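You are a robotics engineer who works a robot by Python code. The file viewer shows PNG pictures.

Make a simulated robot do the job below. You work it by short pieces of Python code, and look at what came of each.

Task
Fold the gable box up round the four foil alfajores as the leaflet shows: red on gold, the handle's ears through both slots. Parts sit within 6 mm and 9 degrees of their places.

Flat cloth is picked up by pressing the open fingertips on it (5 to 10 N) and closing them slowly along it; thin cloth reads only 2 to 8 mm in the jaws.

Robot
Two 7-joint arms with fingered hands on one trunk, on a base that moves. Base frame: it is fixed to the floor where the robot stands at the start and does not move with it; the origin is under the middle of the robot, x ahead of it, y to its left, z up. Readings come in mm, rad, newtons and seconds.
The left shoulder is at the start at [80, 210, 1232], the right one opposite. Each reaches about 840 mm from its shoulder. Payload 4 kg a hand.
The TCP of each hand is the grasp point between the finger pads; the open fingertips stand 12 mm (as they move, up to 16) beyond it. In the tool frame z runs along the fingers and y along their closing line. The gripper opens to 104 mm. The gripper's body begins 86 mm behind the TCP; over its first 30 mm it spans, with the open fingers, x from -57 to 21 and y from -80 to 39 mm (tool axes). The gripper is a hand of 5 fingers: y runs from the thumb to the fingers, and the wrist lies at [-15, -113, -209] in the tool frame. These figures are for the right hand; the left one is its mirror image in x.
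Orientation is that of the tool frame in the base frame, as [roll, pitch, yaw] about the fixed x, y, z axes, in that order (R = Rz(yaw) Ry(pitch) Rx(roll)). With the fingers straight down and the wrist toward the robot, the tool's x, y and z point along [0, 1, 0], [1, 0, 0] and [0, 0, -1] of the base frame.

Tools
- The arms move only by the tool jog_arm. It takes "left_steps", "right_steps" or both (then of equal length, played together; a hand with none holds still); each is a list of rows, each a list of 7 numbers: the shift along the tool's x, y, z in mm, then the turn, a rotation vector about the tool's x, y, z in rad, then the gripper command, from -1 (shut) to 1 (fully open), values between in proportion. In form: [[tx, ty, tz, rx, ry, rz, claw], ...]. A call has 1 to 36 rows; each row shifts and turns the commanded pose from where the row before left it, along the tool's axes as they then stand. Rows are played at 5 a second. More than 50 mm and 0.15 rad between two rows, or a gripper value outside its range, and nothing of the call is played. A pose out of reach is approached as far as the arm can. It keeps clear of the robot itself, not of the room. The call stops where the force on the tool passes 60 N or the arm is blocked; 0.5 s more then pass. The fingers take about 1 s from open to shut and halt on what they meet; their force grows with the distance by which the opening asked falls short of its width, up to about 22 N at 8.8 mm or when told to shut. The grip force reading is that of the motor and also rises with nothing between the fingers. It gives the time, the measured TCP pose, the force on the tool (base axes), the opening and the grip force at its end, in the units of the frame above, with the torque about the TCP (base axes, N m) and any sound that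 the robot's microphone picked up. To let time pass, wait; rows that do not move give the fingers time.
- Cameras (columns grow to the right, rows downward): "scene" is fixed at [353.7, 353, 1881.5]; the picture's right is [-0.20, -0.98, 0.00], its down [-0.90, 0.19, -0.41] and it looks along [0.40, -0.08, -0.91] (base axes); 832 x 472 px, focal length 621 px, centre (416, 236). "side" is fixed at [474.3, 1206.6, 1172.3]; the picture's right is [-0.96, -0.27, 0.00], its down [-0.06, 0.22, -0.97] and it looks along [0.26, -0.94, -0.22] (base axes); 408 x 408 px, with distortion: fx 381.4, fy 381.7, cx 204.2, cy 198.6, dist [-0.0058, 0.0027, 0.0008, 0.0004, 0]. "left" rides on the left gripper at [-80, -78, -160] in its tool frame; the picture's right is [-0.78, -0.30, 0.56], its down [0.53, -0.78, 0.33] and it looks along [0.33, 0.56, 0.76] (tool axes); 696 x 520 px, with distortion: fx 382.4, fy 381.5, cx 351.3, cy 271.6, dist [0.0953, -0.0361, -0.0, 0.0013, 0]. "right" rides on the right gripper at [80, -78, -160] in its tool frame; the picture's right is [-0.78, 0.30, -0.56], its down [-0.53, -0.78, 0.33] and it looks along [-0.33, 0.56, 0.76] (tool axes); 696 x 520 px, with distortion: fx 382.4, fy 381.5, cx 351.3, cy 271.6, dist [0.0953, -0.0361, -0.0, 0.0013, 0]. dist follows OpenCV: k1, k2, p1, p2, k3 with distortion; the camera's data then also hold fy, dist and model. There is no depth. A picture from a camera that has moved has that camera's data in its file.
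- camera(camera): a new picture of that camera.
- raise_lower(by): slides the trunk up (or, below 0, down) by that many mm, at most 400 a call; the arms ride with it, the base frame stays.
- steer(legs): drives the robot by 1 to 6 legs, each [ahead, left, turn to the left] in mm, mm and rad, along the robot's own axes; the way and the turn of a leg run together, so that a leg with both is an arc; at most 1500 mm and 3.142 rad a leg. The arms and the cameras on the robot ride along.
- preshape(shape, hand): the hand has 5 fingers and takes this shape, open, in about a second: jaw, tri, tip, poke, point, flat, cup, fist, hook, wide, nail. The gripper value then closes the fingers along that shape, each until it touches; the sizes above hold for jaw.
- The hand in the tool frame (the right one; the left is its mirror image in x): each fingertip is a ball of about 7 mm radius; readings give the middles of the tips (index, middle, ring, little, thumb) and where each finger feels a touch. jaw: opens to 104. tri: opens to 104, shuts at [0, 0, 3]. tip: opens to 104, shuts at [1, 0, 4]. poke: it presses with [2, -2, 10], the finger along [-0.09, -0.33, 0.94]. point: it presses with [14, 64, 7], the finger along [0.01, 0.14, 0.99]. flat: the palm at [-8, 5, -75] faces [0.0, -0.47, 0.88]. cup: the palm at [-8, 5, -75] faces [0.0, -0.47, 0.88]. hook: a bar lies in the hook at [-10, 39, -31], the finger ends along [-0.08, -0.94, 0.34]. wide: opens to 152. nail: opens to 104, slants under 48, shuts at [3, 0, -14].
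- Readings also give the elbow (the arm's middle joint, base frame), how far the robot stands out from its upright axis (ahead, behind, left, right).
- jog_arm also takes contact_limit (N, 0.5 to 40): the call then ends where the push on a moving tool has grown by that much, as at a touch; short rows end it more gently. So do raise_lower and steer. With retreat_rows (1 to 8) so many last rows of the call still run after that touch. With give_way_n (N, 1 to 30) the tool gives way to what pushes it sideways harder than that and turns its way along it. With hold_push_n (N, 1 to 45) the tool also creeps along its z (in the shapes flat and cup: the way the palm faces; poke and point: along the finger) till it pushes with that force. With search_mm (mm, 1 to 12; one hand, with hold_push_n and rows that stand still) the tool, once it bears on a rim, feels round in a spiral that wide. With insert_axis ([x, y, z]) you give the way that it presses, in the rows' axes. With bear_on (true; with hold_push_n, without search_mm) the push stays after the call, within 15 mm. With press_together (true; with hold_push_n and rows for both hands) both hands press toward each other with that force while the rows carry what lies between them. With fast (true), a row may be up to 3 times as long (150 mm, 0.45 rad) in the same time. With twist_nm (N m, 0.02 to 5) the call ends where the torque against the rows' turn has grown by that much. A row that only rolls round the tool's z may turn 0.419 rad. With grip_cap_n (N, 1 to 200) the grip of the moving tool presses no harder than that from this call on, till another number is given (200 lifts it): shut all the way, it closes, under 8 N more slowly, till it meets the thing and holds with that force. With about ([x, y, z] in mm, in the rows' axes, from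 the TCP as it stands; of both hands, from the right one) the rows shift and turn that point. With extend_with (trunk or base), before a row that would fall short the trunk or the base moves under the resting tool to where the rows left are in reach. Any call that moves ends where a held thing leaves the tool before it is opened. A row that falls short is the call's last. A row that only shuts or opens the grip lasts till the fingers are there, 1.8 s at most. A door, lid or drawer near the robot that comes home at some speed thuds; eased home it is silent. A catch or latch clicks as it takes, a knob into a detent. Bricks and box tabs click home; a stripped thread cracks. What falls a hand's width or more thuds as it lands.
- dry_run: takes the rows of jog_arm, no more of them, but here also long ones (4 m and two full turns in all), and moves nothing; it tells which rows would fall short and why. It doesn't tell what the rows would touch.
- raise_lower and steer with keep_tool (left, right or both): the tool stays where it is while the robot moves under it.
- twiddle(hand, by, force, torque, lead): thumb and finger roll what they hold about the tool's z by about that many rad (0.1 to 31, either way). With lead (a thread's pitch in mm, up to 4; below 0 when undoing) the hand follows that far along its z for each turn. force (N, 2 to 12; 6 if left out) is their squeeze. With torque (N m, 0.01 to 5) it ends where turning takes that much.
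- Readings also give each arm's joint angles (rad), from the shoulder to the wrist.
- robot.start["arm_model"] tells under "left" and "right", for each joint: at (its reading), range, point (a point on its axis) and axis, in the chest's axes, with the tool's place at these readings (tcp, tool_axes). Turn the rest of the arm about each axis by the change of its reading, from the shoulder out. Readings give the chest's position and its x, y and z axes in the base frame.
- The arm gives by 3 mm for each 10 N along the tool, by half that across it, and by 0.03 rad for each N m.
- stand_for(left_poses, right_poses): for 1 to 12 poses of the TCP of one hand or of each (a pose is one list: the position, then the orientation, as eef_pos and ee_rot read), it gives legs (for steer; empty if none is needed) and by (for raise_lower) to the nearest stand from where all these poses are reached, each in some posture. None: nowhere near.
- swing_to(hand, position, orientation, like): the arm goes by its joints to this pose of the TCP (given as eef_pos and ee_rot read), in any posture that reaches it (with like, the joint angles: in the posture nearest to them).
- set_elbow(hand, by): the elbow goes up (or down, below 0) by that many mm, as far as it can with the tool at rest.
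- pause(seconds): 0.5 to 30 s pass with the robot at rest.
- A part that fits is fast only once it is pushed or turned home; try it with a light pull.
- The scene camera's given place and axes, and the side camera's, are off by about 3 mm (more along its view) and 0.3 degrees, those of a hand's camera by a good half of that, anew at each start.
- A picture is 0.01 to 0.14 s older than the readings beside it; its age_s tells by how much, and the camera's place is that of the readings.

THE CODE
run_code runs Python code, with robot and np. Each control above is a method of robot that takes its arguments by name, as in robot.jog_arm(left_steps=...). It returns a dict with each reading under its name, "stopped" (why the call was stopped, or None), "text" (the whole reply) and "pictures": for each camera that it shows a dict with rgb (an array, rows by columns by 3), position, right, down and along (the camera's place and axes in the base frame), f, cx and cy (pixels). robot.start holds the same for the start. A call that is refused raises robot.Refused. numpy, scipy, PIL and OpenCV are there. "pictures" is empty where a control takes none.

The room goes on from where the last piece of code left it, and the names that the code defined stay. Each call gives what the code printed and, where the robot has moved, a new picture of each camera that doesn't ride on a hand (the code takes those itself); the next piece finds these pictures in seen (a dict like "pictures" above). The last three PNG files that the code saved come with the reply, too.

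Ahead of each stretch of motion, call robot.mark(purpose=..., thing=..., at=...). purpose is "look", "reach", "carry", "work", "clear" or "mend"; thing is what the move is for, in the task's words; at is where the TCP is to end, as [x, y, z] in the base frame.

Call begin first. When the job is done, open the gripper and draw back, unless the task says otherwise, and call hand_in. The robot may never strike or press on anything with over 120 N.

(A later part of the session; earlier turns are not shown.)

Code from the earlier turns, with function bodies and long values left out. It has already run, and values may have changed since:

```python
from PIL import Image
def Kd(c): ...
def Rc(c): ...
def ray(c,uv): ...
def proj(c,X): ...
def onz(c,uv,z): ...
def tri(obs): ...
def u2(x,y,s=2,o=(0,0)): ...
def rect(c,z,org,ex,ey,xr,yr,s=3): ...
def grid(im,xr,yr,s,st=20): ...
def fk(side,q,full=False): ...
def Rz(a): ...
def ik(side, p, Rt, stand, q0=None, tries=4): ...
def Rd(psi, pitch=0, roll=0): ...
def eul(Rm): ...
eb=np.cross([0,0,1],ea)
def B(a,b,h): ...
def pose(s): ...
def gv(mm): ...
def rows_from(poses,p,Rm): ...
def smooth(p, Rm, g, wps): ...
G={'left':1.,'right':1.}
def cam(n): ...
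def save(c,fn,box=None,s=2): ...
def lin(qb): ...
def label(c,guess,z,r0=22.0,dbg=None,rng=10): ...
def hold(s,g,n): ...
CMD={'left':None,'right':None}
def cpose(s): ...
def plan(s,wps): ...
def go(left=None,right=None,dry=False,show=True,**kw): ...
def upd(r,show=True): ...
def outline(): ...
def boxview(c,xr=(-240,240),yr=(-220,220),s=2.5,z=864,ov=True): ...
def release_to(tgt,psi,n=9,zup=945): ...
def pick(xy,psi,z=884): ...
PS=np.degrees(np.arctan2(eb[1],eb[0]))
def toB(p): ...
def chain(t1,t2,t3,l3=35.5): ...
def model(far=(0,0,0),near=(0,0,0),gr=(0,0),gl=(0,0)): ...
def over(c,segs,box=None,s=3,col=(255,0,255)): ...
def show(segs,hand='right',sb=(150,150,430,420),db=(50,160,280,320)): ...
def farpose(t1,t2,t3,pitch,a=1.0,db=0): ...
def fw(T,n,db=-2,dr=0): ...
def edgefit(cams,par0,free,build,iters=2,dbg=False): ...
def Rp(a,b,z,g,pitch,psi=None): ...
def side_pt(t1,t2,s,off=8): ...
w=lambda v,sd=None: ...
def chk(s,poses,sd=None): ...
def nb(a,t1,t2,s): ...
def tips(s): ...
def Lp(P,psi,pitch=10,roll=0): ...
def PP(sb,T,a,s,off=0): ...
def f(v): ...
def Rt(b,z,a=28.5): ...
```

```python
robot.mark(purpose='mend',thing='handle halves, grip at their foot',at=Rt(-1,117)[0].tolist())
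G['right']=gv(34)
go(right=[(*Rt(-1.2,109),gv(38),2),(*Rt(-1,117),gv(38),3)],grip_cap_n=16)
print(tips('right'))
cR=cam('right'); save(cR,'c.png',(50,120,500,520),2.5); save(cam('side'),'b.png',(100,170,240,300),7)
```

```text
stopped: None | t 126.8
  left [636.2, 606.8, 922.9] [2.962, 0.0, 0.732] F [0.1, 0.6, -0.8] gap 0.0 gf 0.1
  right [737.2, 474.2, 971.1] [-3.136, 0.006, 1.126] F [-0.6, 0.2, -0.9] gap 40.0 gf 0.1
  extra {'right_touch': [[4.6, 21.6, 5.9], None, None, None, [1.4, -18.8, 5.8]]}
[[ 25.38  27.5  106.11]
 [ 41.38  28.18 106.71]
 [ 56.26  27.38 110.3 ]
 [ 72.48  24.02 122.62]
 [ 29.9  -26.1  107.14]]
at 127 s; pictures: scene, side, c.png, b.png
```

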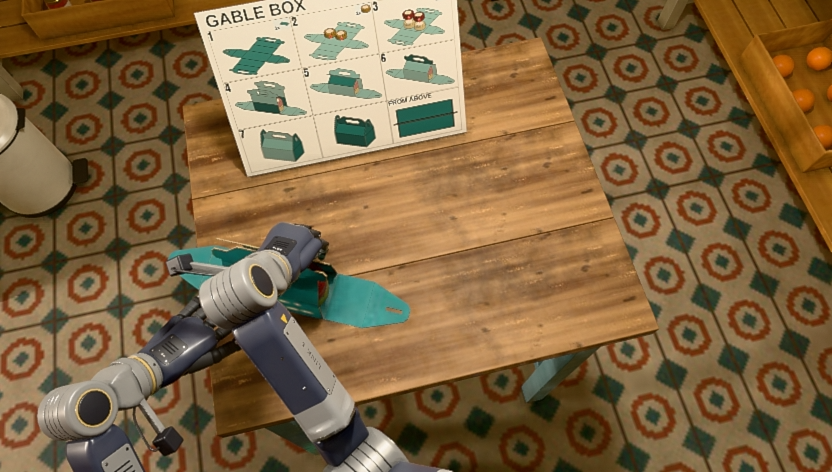

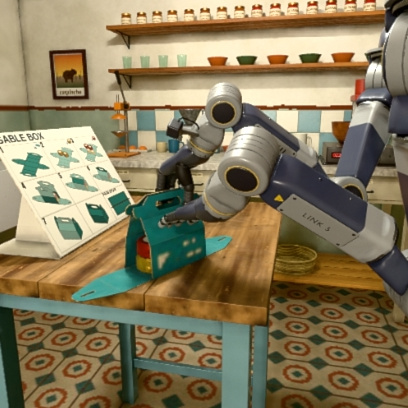

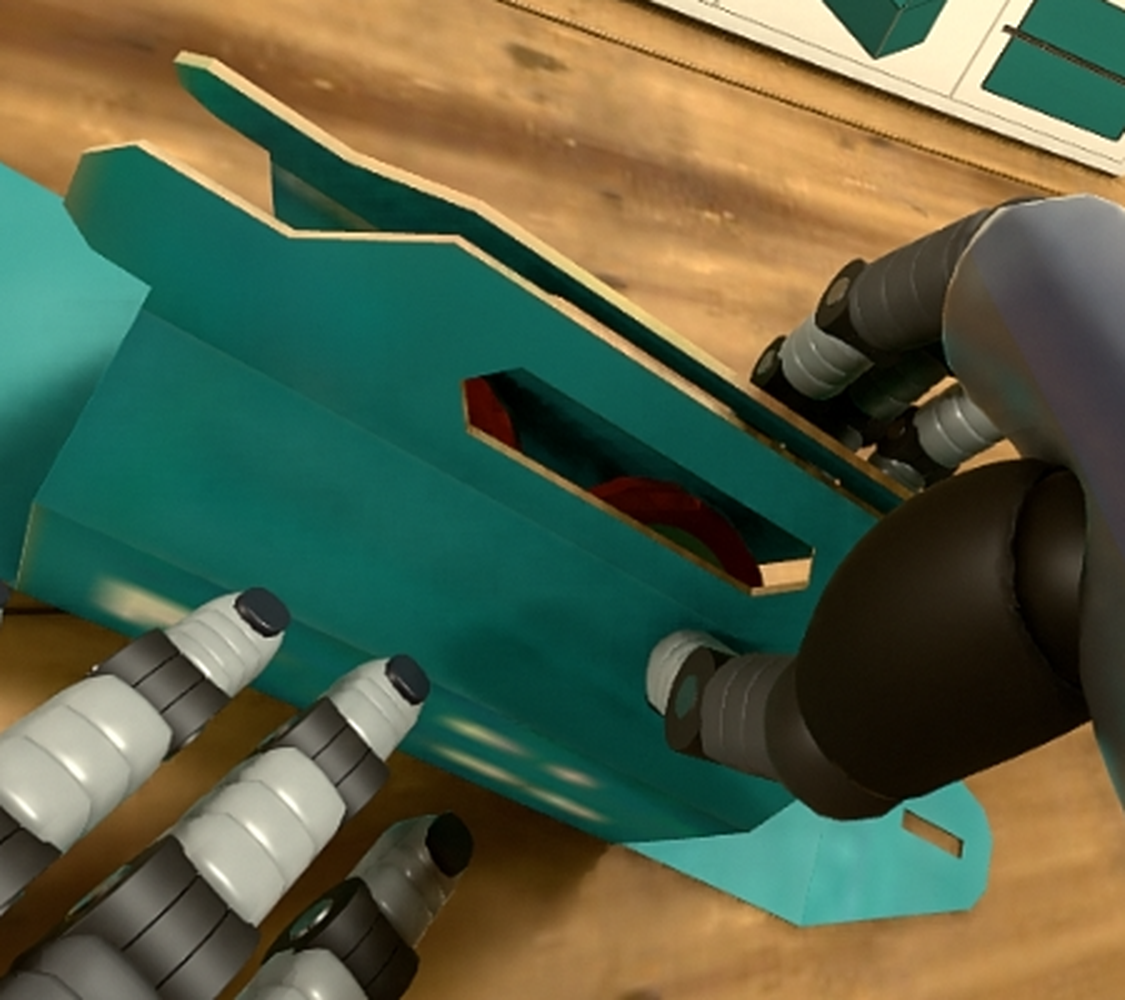

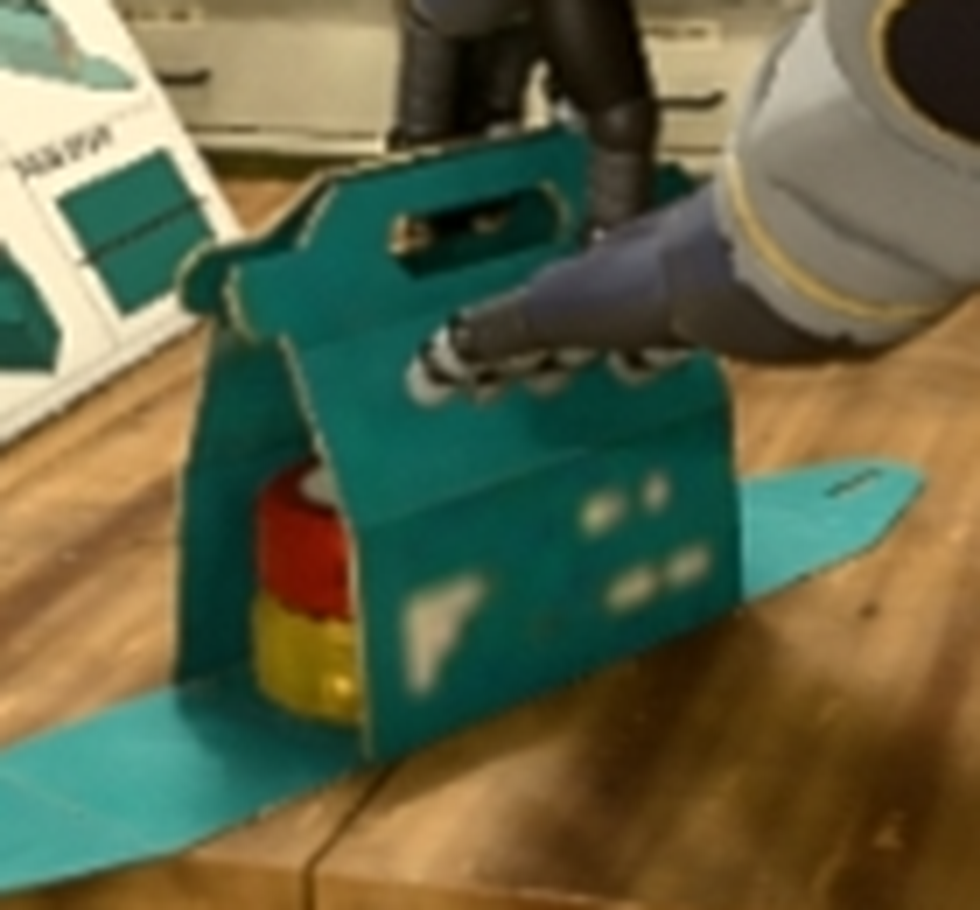

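```python
CMD['right']=None
def go(left=None,right=None,dry=False,show=True,**kw):
    a={}; W={'left':left,'right':right}
    for s in W:
        if W[s]: a[s+'_steps']=plan(s,W[s])
    if dry: print(robot.dry_run(**a)['text']); return
    r=robot.jog_arm(**a,**kw); upd(r,show)
    for s in W:
        if W[s]:
            G[s]=a[s+'_steps'][-1][6]; w_=W[s][-1]; CMD[s]=(np.array(w_[0],float),w_[1])
            if r['stopped'] or 'hold_push_n' in kw or 'give_way_n' in kw or np.linalg.norm(pose(s)[0]-w_[0])>15: CMD[s]=None
    return r
robot.mark(purpose='work',thing='handle halves, fold up together',at=Rt(-0.5,114)[0].tolist())
go(right=[(*Rt(-0.7,122,30),gv(38),3),(*Rt(-0.7,121.5,30),gv(26),2),(*Rt(-0.7,119,30),gv(15),2),(*Rt(-0.7,116,30),gv(5),2),(*Rt(-0.7,114,30),-1,2)],grip_cap_n=16)
print(tips('right'))
show(model(far=(95,134,92),near=(95,134,92)),'right',db=(90,160,250,310))
```

```text
stopped: None | t 130.1
  left [637.5, 607.2, 923.0] [2.962, 0.0, 0.732] F [0.0, 0.7, 0.6] gap 0.0 gf 0.1
  right [737.0, 474.1, 974.8] [3.139, 0.002, 1.127] F [0.2, 0.6, 0.2] gap 17.4 gf 15.5
  extra {'right_touch': [[5.9, 7.8, 1.8], [-10.9, 7.7, 1.9], [-28.0, 9.3, -0.7], [-42.3, 9.9, -12.6], [0.5, -1.0, 1.1]]}
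[[ 24.    11.89 112.42]
 [ 41.7   12.68 112.86]
 [ 58.5   12.76 115.59]
 [ 72.87  13.53 127.02]
 [ 28.59  -6.62 114.68]]
at 131 s; pictures: scene, side, a.png, b.png, c.png
```

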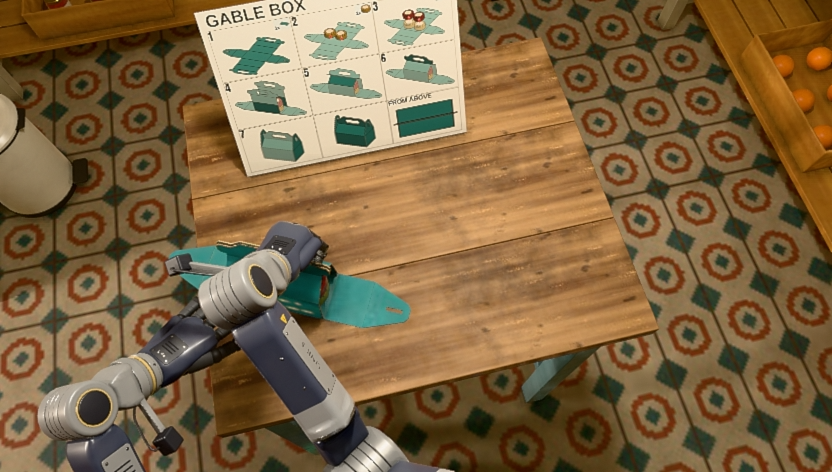

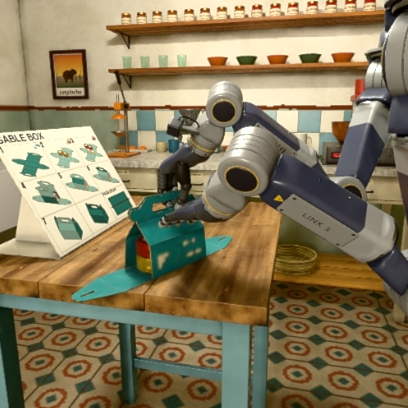

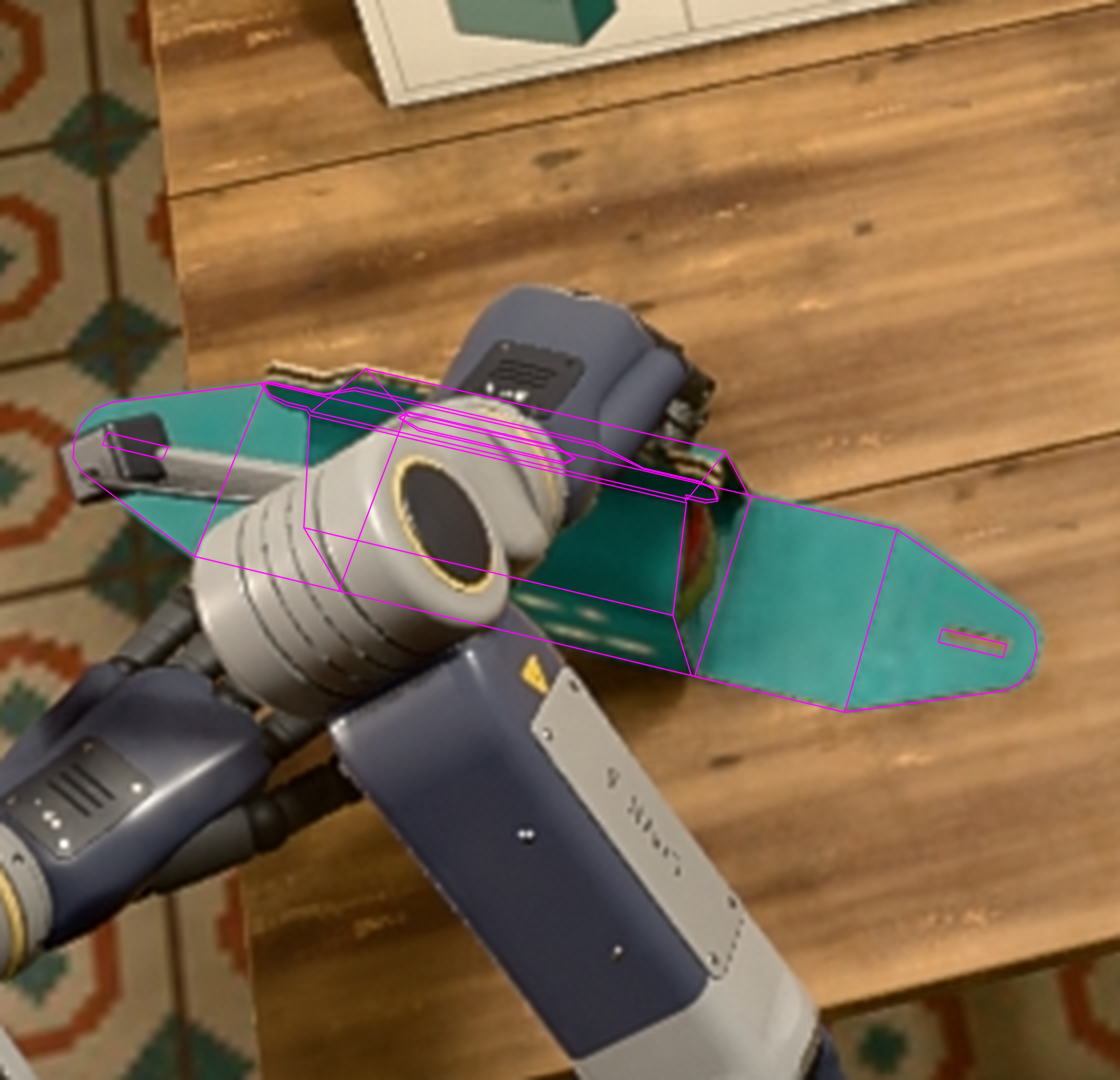

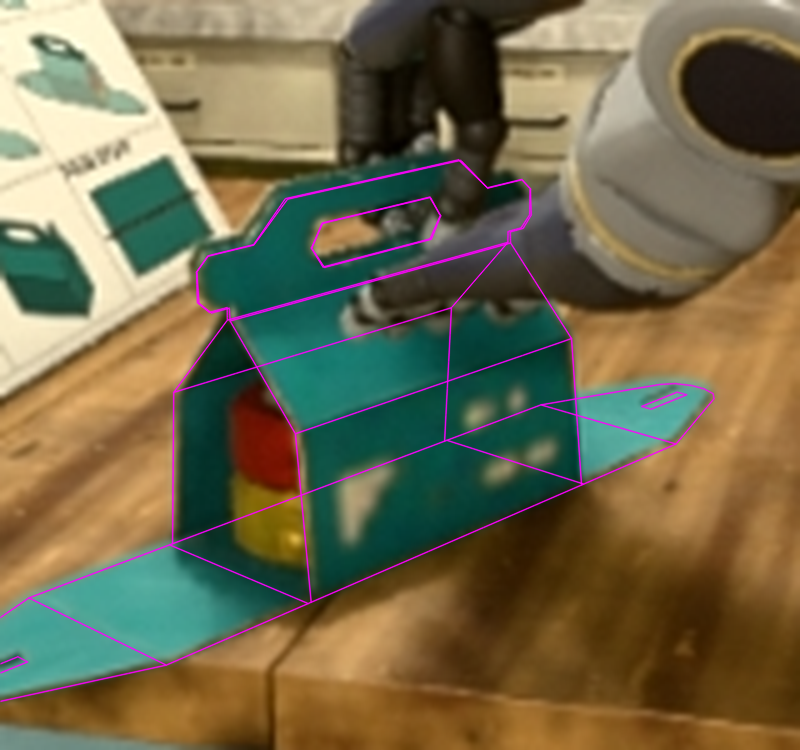

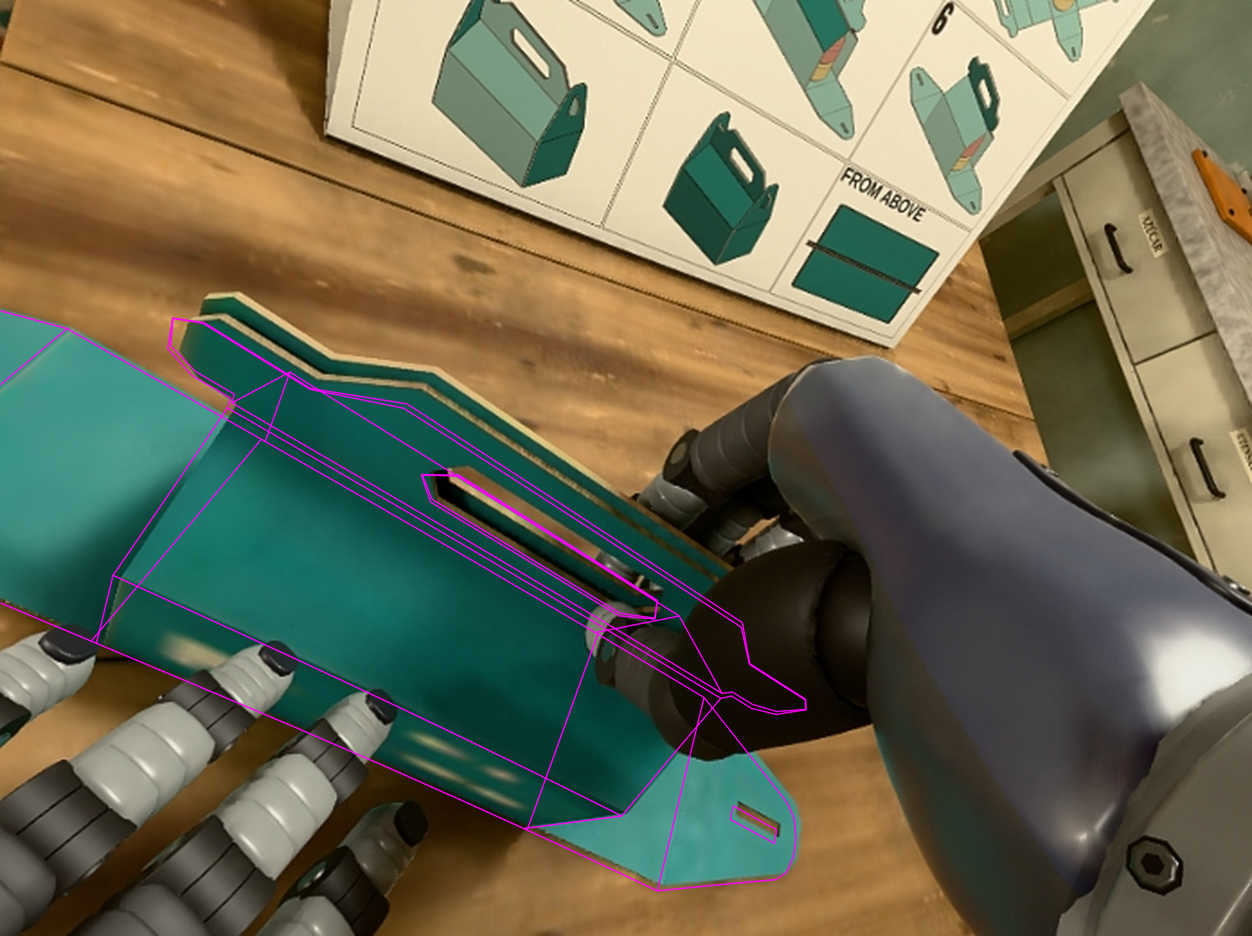

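```python
robot.mark(purpose='work',thing='handle, press down to close the roof',at=Rt(-3,106,30)[0].tolist())
go(right=[(*Rt(-3.2,110,30),-1,3),(*Rt(-3.4,102,30),-1,5),(*Rt(-3.4,102,30),-1,2)],contact_limit=16)
print(tips('right'))
CAMS={n:cam(n) for n in('scene','side','left','right')}
save(CAMS['right'],'a.png',(30,140,270,370),5); save(CAMS['side'],'b.png',(110,180,220,295),10); save(CAMS['scene'],'c.png',(200,225,350,330),8)
```

```text
stopped: None | t 133.0
  left [636.2, 607.8, 922.2] [2.962, 0.0, 0.732] F [0.43, 0.08, -0.02] gap 0.0 gf 0.0
  right [733.7, 475.7, 966.7] [3.132, -0.001, 1.127] F [-0.75, -1.13, 8.85] gap 9.8 gf 16.2
  extra {'right_touch': [[6.5, 6.1, 2.0], [-11.2, 6.0, 0.9], [-28.1, 7.4, -3.8], [-42.4, 9.3, -14.0], [0.0, 1.8, 2.2]]}
[[ 24.06   5.64 103.51]
 [ 40.77   6.63 104.1 ]
 [ 58.67   6.79 106.88]
 [ 72.88   9.07 119.19]
 [ 29.86  -8.18 106.07]]
at 133 s; pictures: scene, side, a.png, b.png, c.png
```

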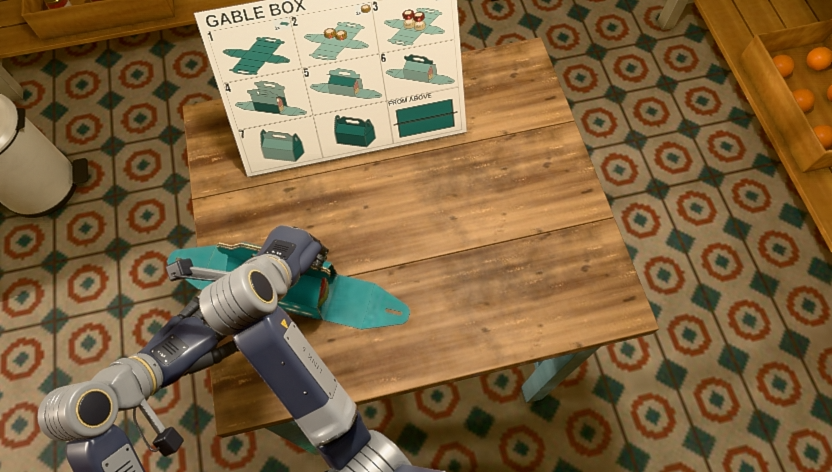

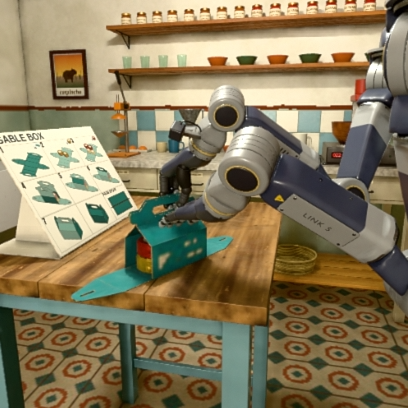

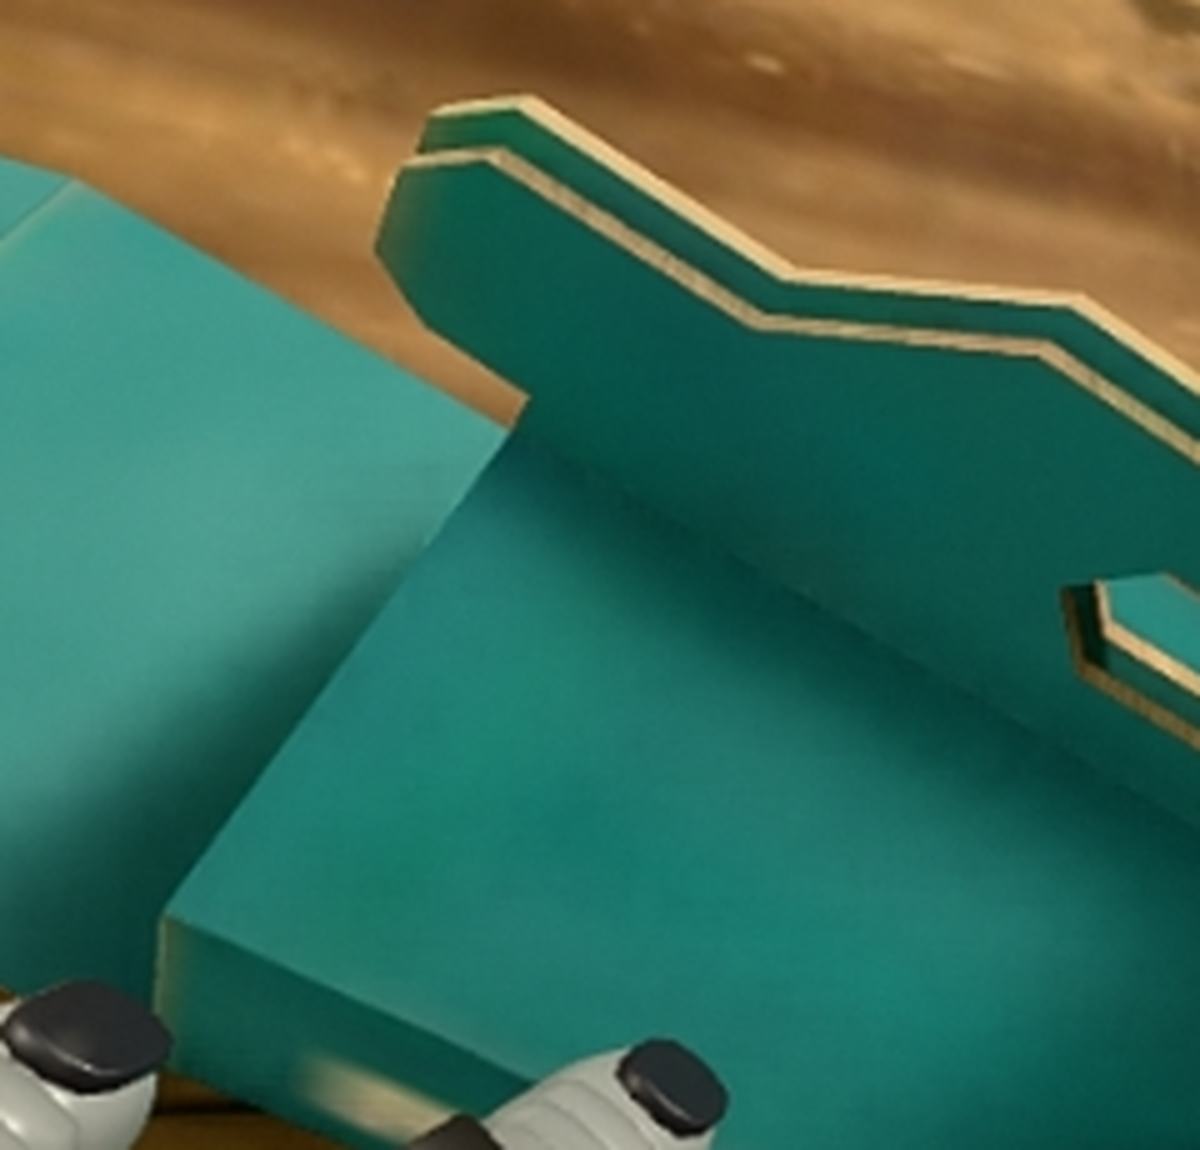

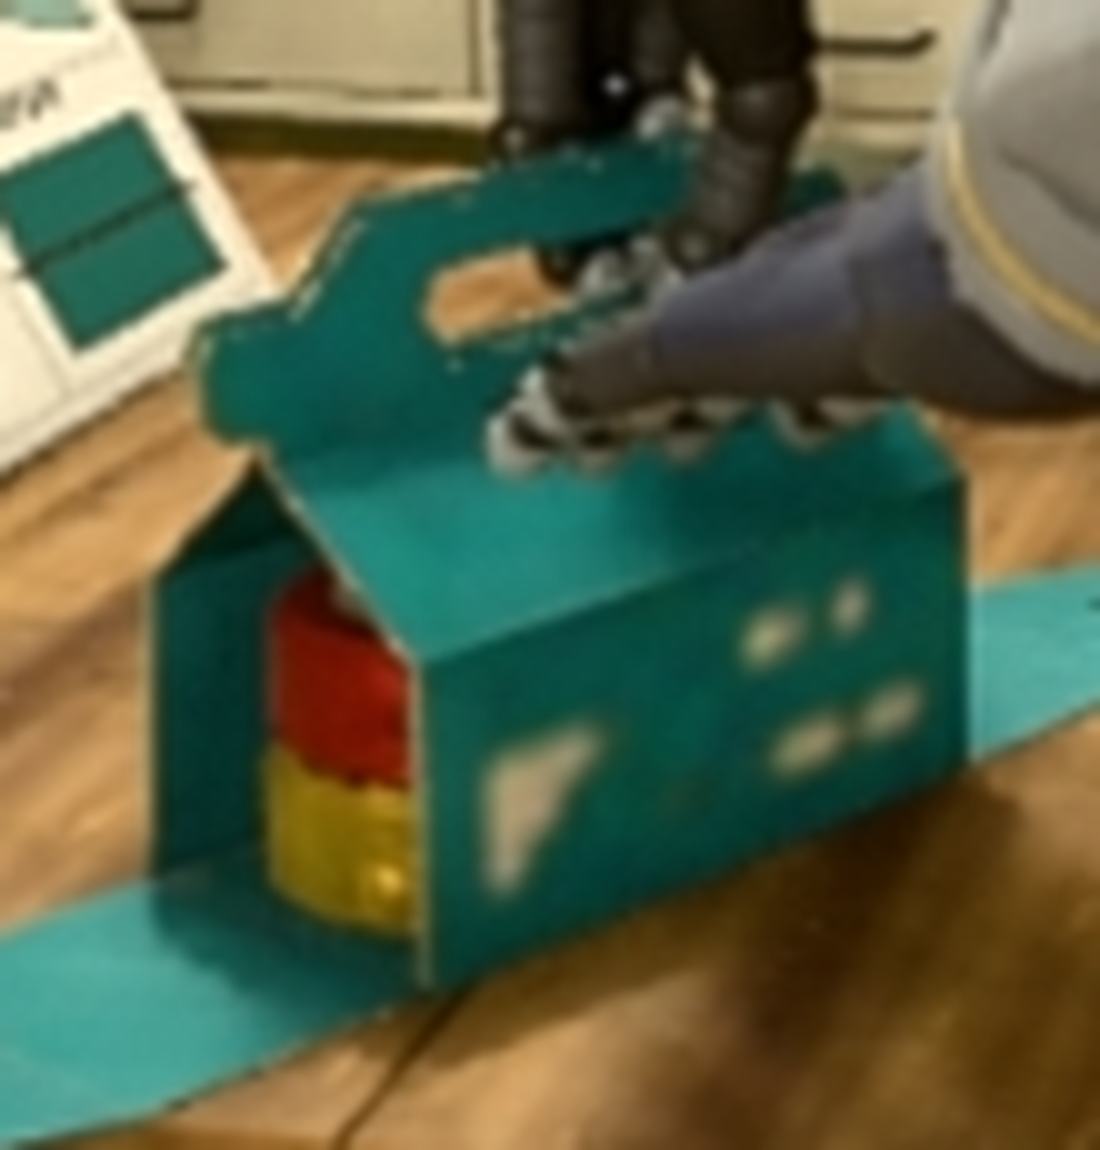

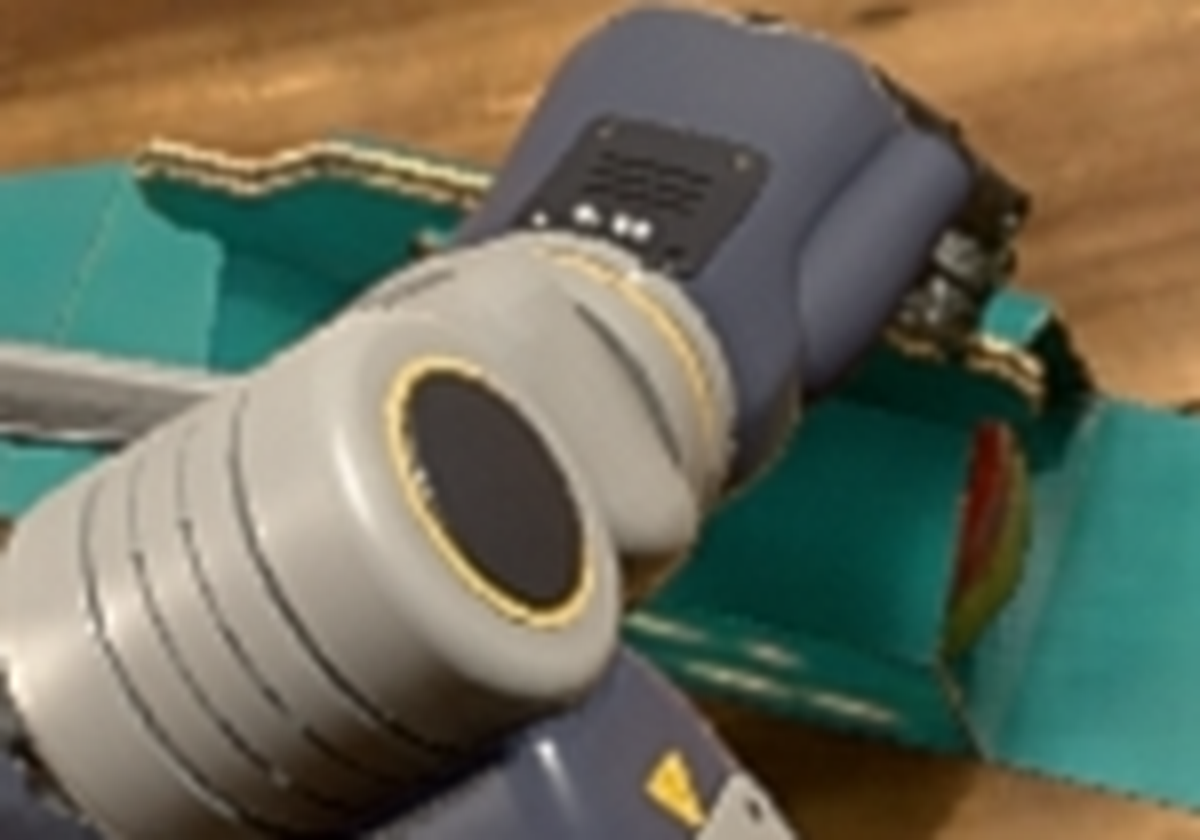

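```python
save(CAMS['left'],'a.png',(130,20,400,260),4.5)
segs=model(far=(90,144,90),near=(90,144,90))
Image.fromarray(over(CAMS['side'],segs,(60,180,240,310),7)).save('b.png'); Image.fromarray(over(CAMS['right'],segs,(0,130,480,520),2.6)).save('c.png')
print(toB(CAMS['left']['position']),toB(CAMS['right']['position']))
```

```text
[ -11.92 -276.34  207.3 ] [-50.39 -82.95 266.9 ]
at 133 s; pictures: a.png, b.png, c.png
```

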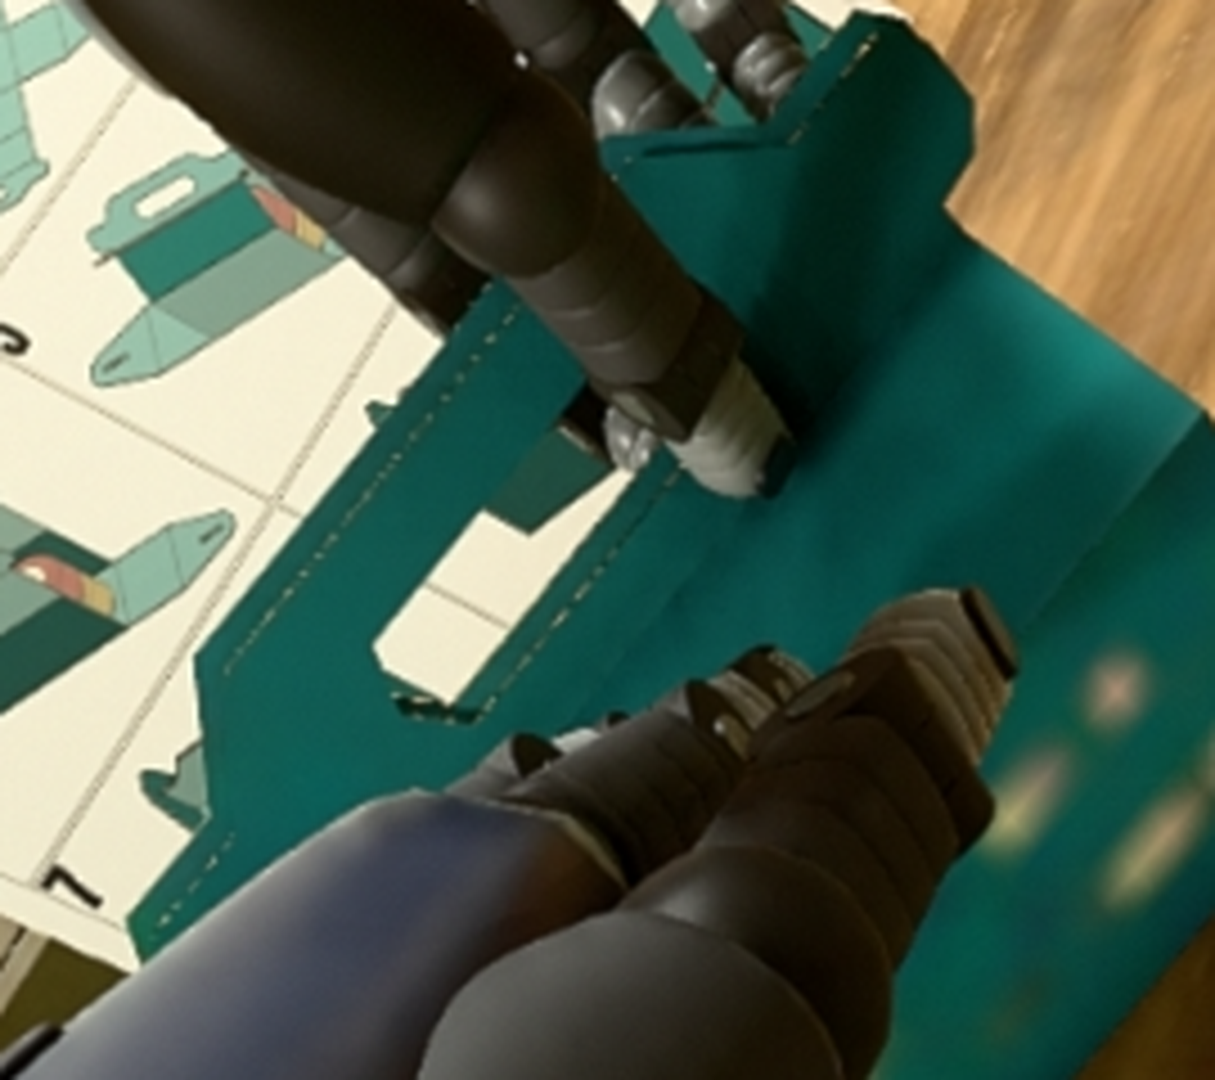

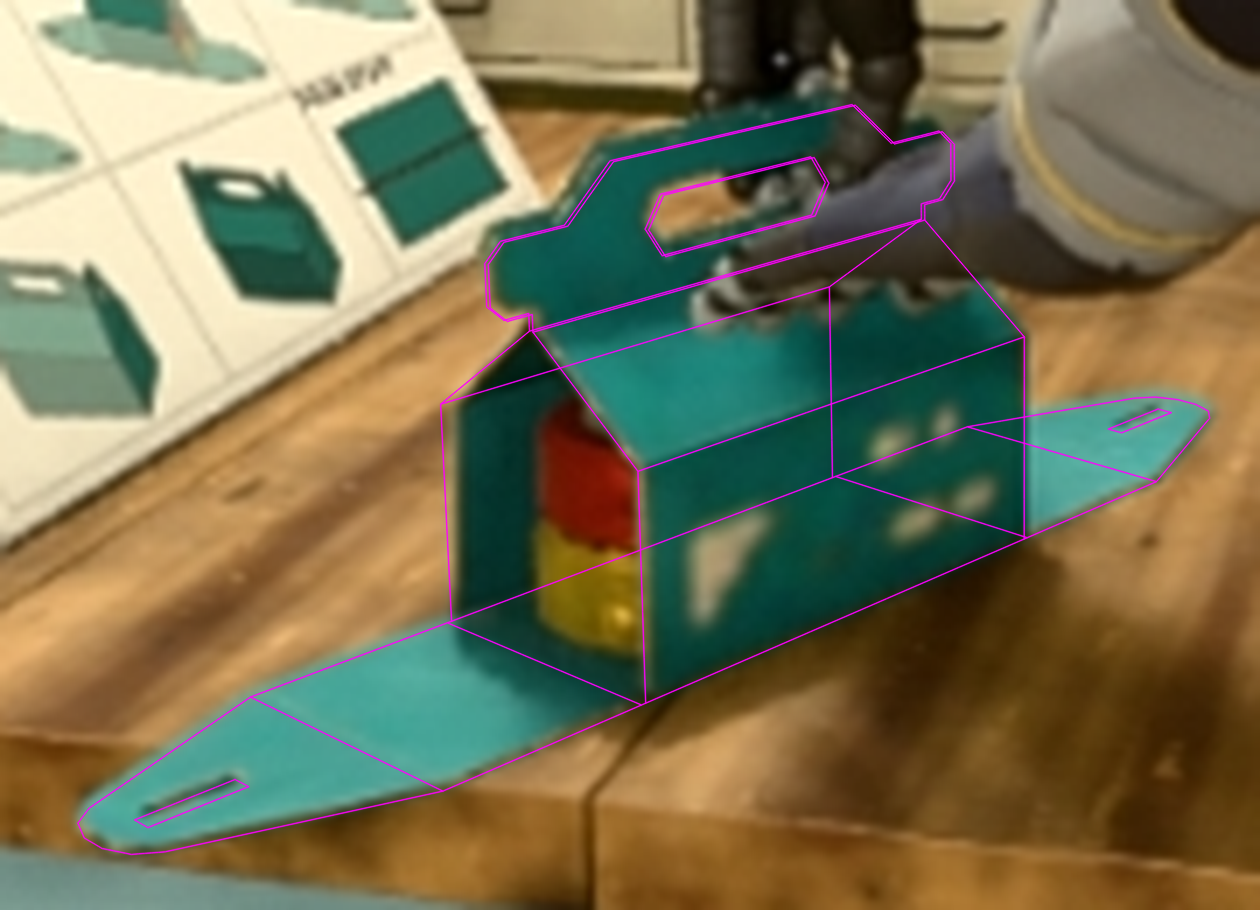

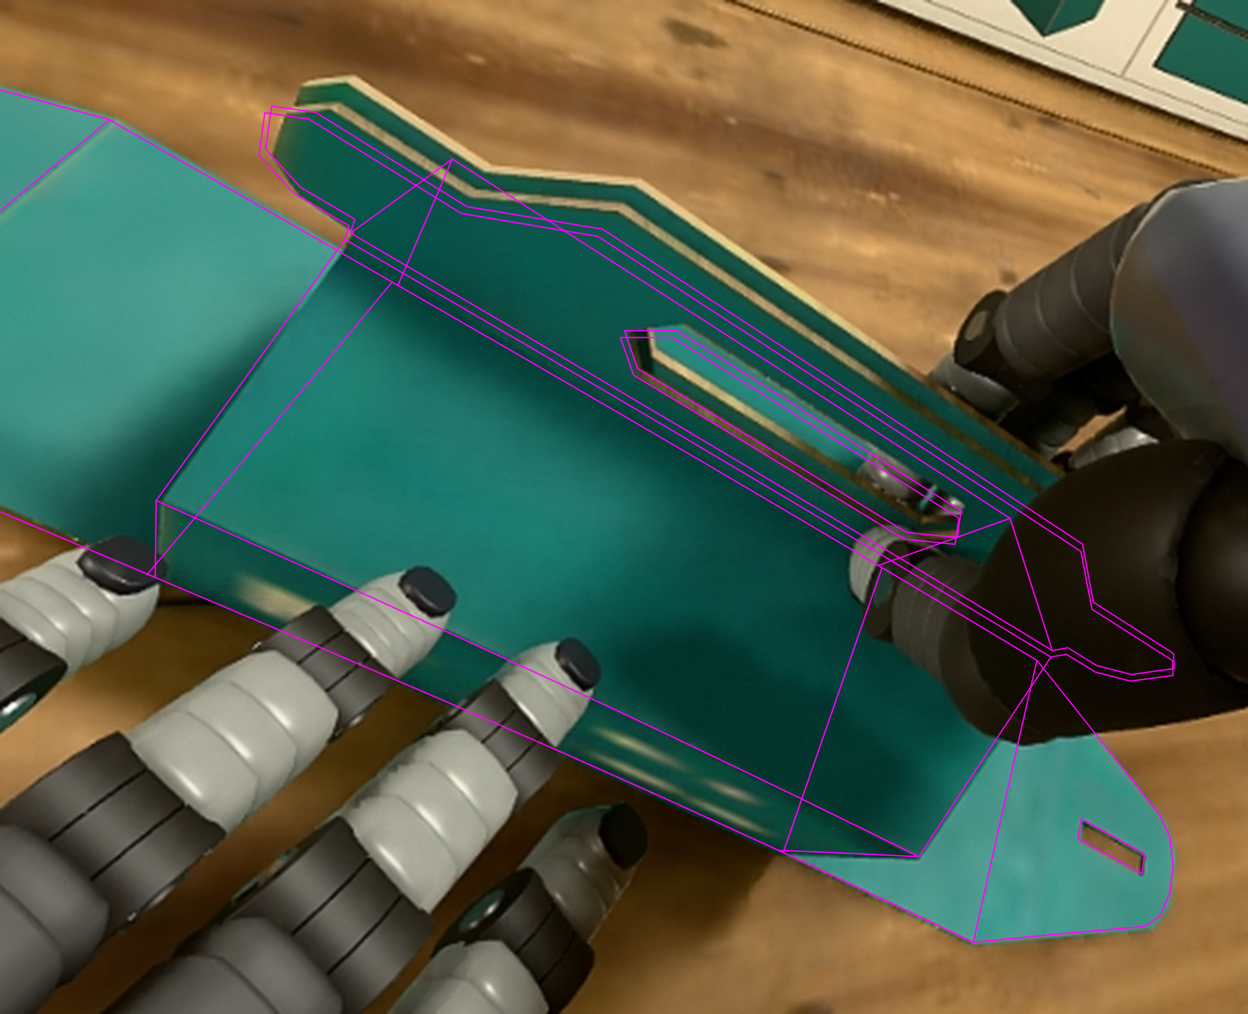

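```python
It=np.array([-12.1,95.4,-23.8])
def Li(P,psi,pitch=10,roll=0): Rm=Rd(psi,pitch,roll); return np.array(P,float)-Rm@It,Rm
def gpt(t1,t2,s,b=0,off=8.5,sa=-1):
    t=np.radians([t1,t2]); l=np.array([min(s,66),max(s-66,0)]); tt=t[1] if s>66 else t[0]
    return B(sa*(80+l@np.cos(t)+off*np.sin(tt)),b,1+l@np.sin(t)-off*np.cos(tt))
LP=[Lp(B(-90,-120,90),-52),Lp(B(-190,-110,10),-60),Lp(B(-215,-45,-30),-66),Li(B(-185,-9,-30),-68),Li(gpt(15,18,102,-9),-70),Li(gpt(35,42,94,-6),-74),Li(gpt(55,64,89,-3),-78),Li(gpt(75,84,87,-2),-82),Li(gpt(90,90,87,-2),-84)]
chk('left',LP)
```

```text
0 [ 1.31  0.05 -0.58  2.04  0.91 -1.89 -1.15] elbow [322. 683. 934.] wrist [ 525.  829. 1101.] tcp [611. 705. 915.]
0 [ 1.24  0.39 -0.55  1.41  1.03 -1.74 -1.5 ] elbow [362. 772. 951.] wrist [ 606.  934. 1021.] tcp [673. 801. 835.]
0 [ 0.97  0.63 -0.54  0.94  1.13 -1.55 -1.65] elbow [427. 812. 983.] wrist [699. 940. 981.] tcp [751. 801. 795.]
0 [ 0.79  0.72 -0.53  0.77  1.18 -1.44 -1.64] elbow [467. 807. 999.] wrist [752. 900. 977.] tcp [800. 760. 790.]
0 [ 0.8   0.75 -0.54  0.9   1.18 -1.55 -1.53] elbow [ 470.  814. 1005.] wrist [ 758.  898. 1028.] tcp [801. 756. 842.]
0 [ 0.78  0.79 -0.55  0.96  1.2  -1.62 -1.48] elbow [ 479.  815. 1011.] wrist [ 769.  882. 1058.] tcp [801. 738. 872.]
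0 [ 0.74  0.8  -0.56  1.01  1.22 -1.66 -1.45] elbow [ 487.  812. 1015.] wrist [ 777.  860. 1079.] tcp [800. 715. 893.]
0 [ 0.7   0.81 -0.57  1.05  1.24 -1.69 -1.42] elbow [ 493.  807. 1016.] wrist [ 783.  836. 1092.] tcp [795. 690. 905.]
0 [ 0.68  0.8  -0.58  1.09  1.24 -1.7  -1.4 ] elbow [ 494.  803. 1014.] wrist [ 783.  819. 1095.] tcp [790. 672. 908.]
at 133 s; pictures: none, as the robot has not moved
```

```python
piv=np.array([0,3.5,6.]); p,Rm=cpose('right'); pv=p+Rm@piv
def Rh(pitch,db=0,dz=0): Rn=Rd(PS,pitch); return pv+db*eb+np.array([0,0,dz])-Rn@piv,Rn
WL=[(*Lp(B(-30,-80,100),-49),1,2),(*Lp(B(-100,-120,88),-53),1,3),(*Lp(B(-190,-110,10),-60),1,4),(*Lp(B(-215,-48,-30),-66),1,3),(*Li(B(-186,-9,-31),-68),1,3)]
WR=[(*Rh(0),-1,5),(*Rh(7,-.8),-1,7),(*Rh(7,-.8),-1,3)]
go(left=WL,right=WR,dry=True)
robot.mark(purpose='reach',thing='left end flap',at=WL[-1][0].tolist())
go(left=WL,right=WR)
print(tips('right'),tips('left'))
segs=model(far=(90,144,90),near=(90,144,90))
CAMS={n:cam(n) for n in('scene','side','left','right')}
Image.fromarray(over(CAMS['left'],segs,None,1.8)).save('a.png'); Image.fromarray(over(CAMS['right'],segs,(0,130,480,520),2.6)).save('c.png')
```

```text
every row is in reach
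left fingertips at the last pose, as now bent (base frame): [[823.0, 671.0, 829.0], [848.0, 670.0, 827.0], [865.0, 687.0, 829.0], [877.0, 717.0, 839.0], [781.0, 701.0, 845.0]]
right fingertips at the last pose, as now bent (base frame): [[746.0, 477.0, 960.0], [740.0, 461.0, 961.0], [733.0, 445.0, 964.0], [727.0, 432.0, 976.0], [732.0, 477.0, 960.0]]
stopped: None | t 136.5
  left [800.2, 760.3, 787.1] [2.967, 0.003, 0.385] F [-0.5, -0.4, -0.1] gap 0.0 gf 0.0
  right [733.2, 476.9, 965.1] [3.013, -0.002, 1.13] F [-1.0, -2.2, 5.4] gap 8.7 gf 16.0
  extra {'right_touch': [[5.9, 5.8, 2.7], [-11.0, 4.7, 1.5], [-28.2, 4.7, -0.9], [-42.9, 7.3, -12.6], [-0.1, 1.6, 1.7]]}
[[ 23.16   4.91 103.17]
 [ 40.36   4.86 103.02]
 [ 57.27   5.09 107.05]
 [ 72.5    4.3  119.61]
 [ 28.4   -9.69 103.08]] [[-185.04   -6.92  -33.01]
 [-195.6    13.8   -34.79]
 [-218.12   22.55  -32.34]
 [-249.47   21.11  -23.64]
 [-194.65  -58.9   -17.88]]
at 136 s; pictures: scene, side, a.png, c.png
```

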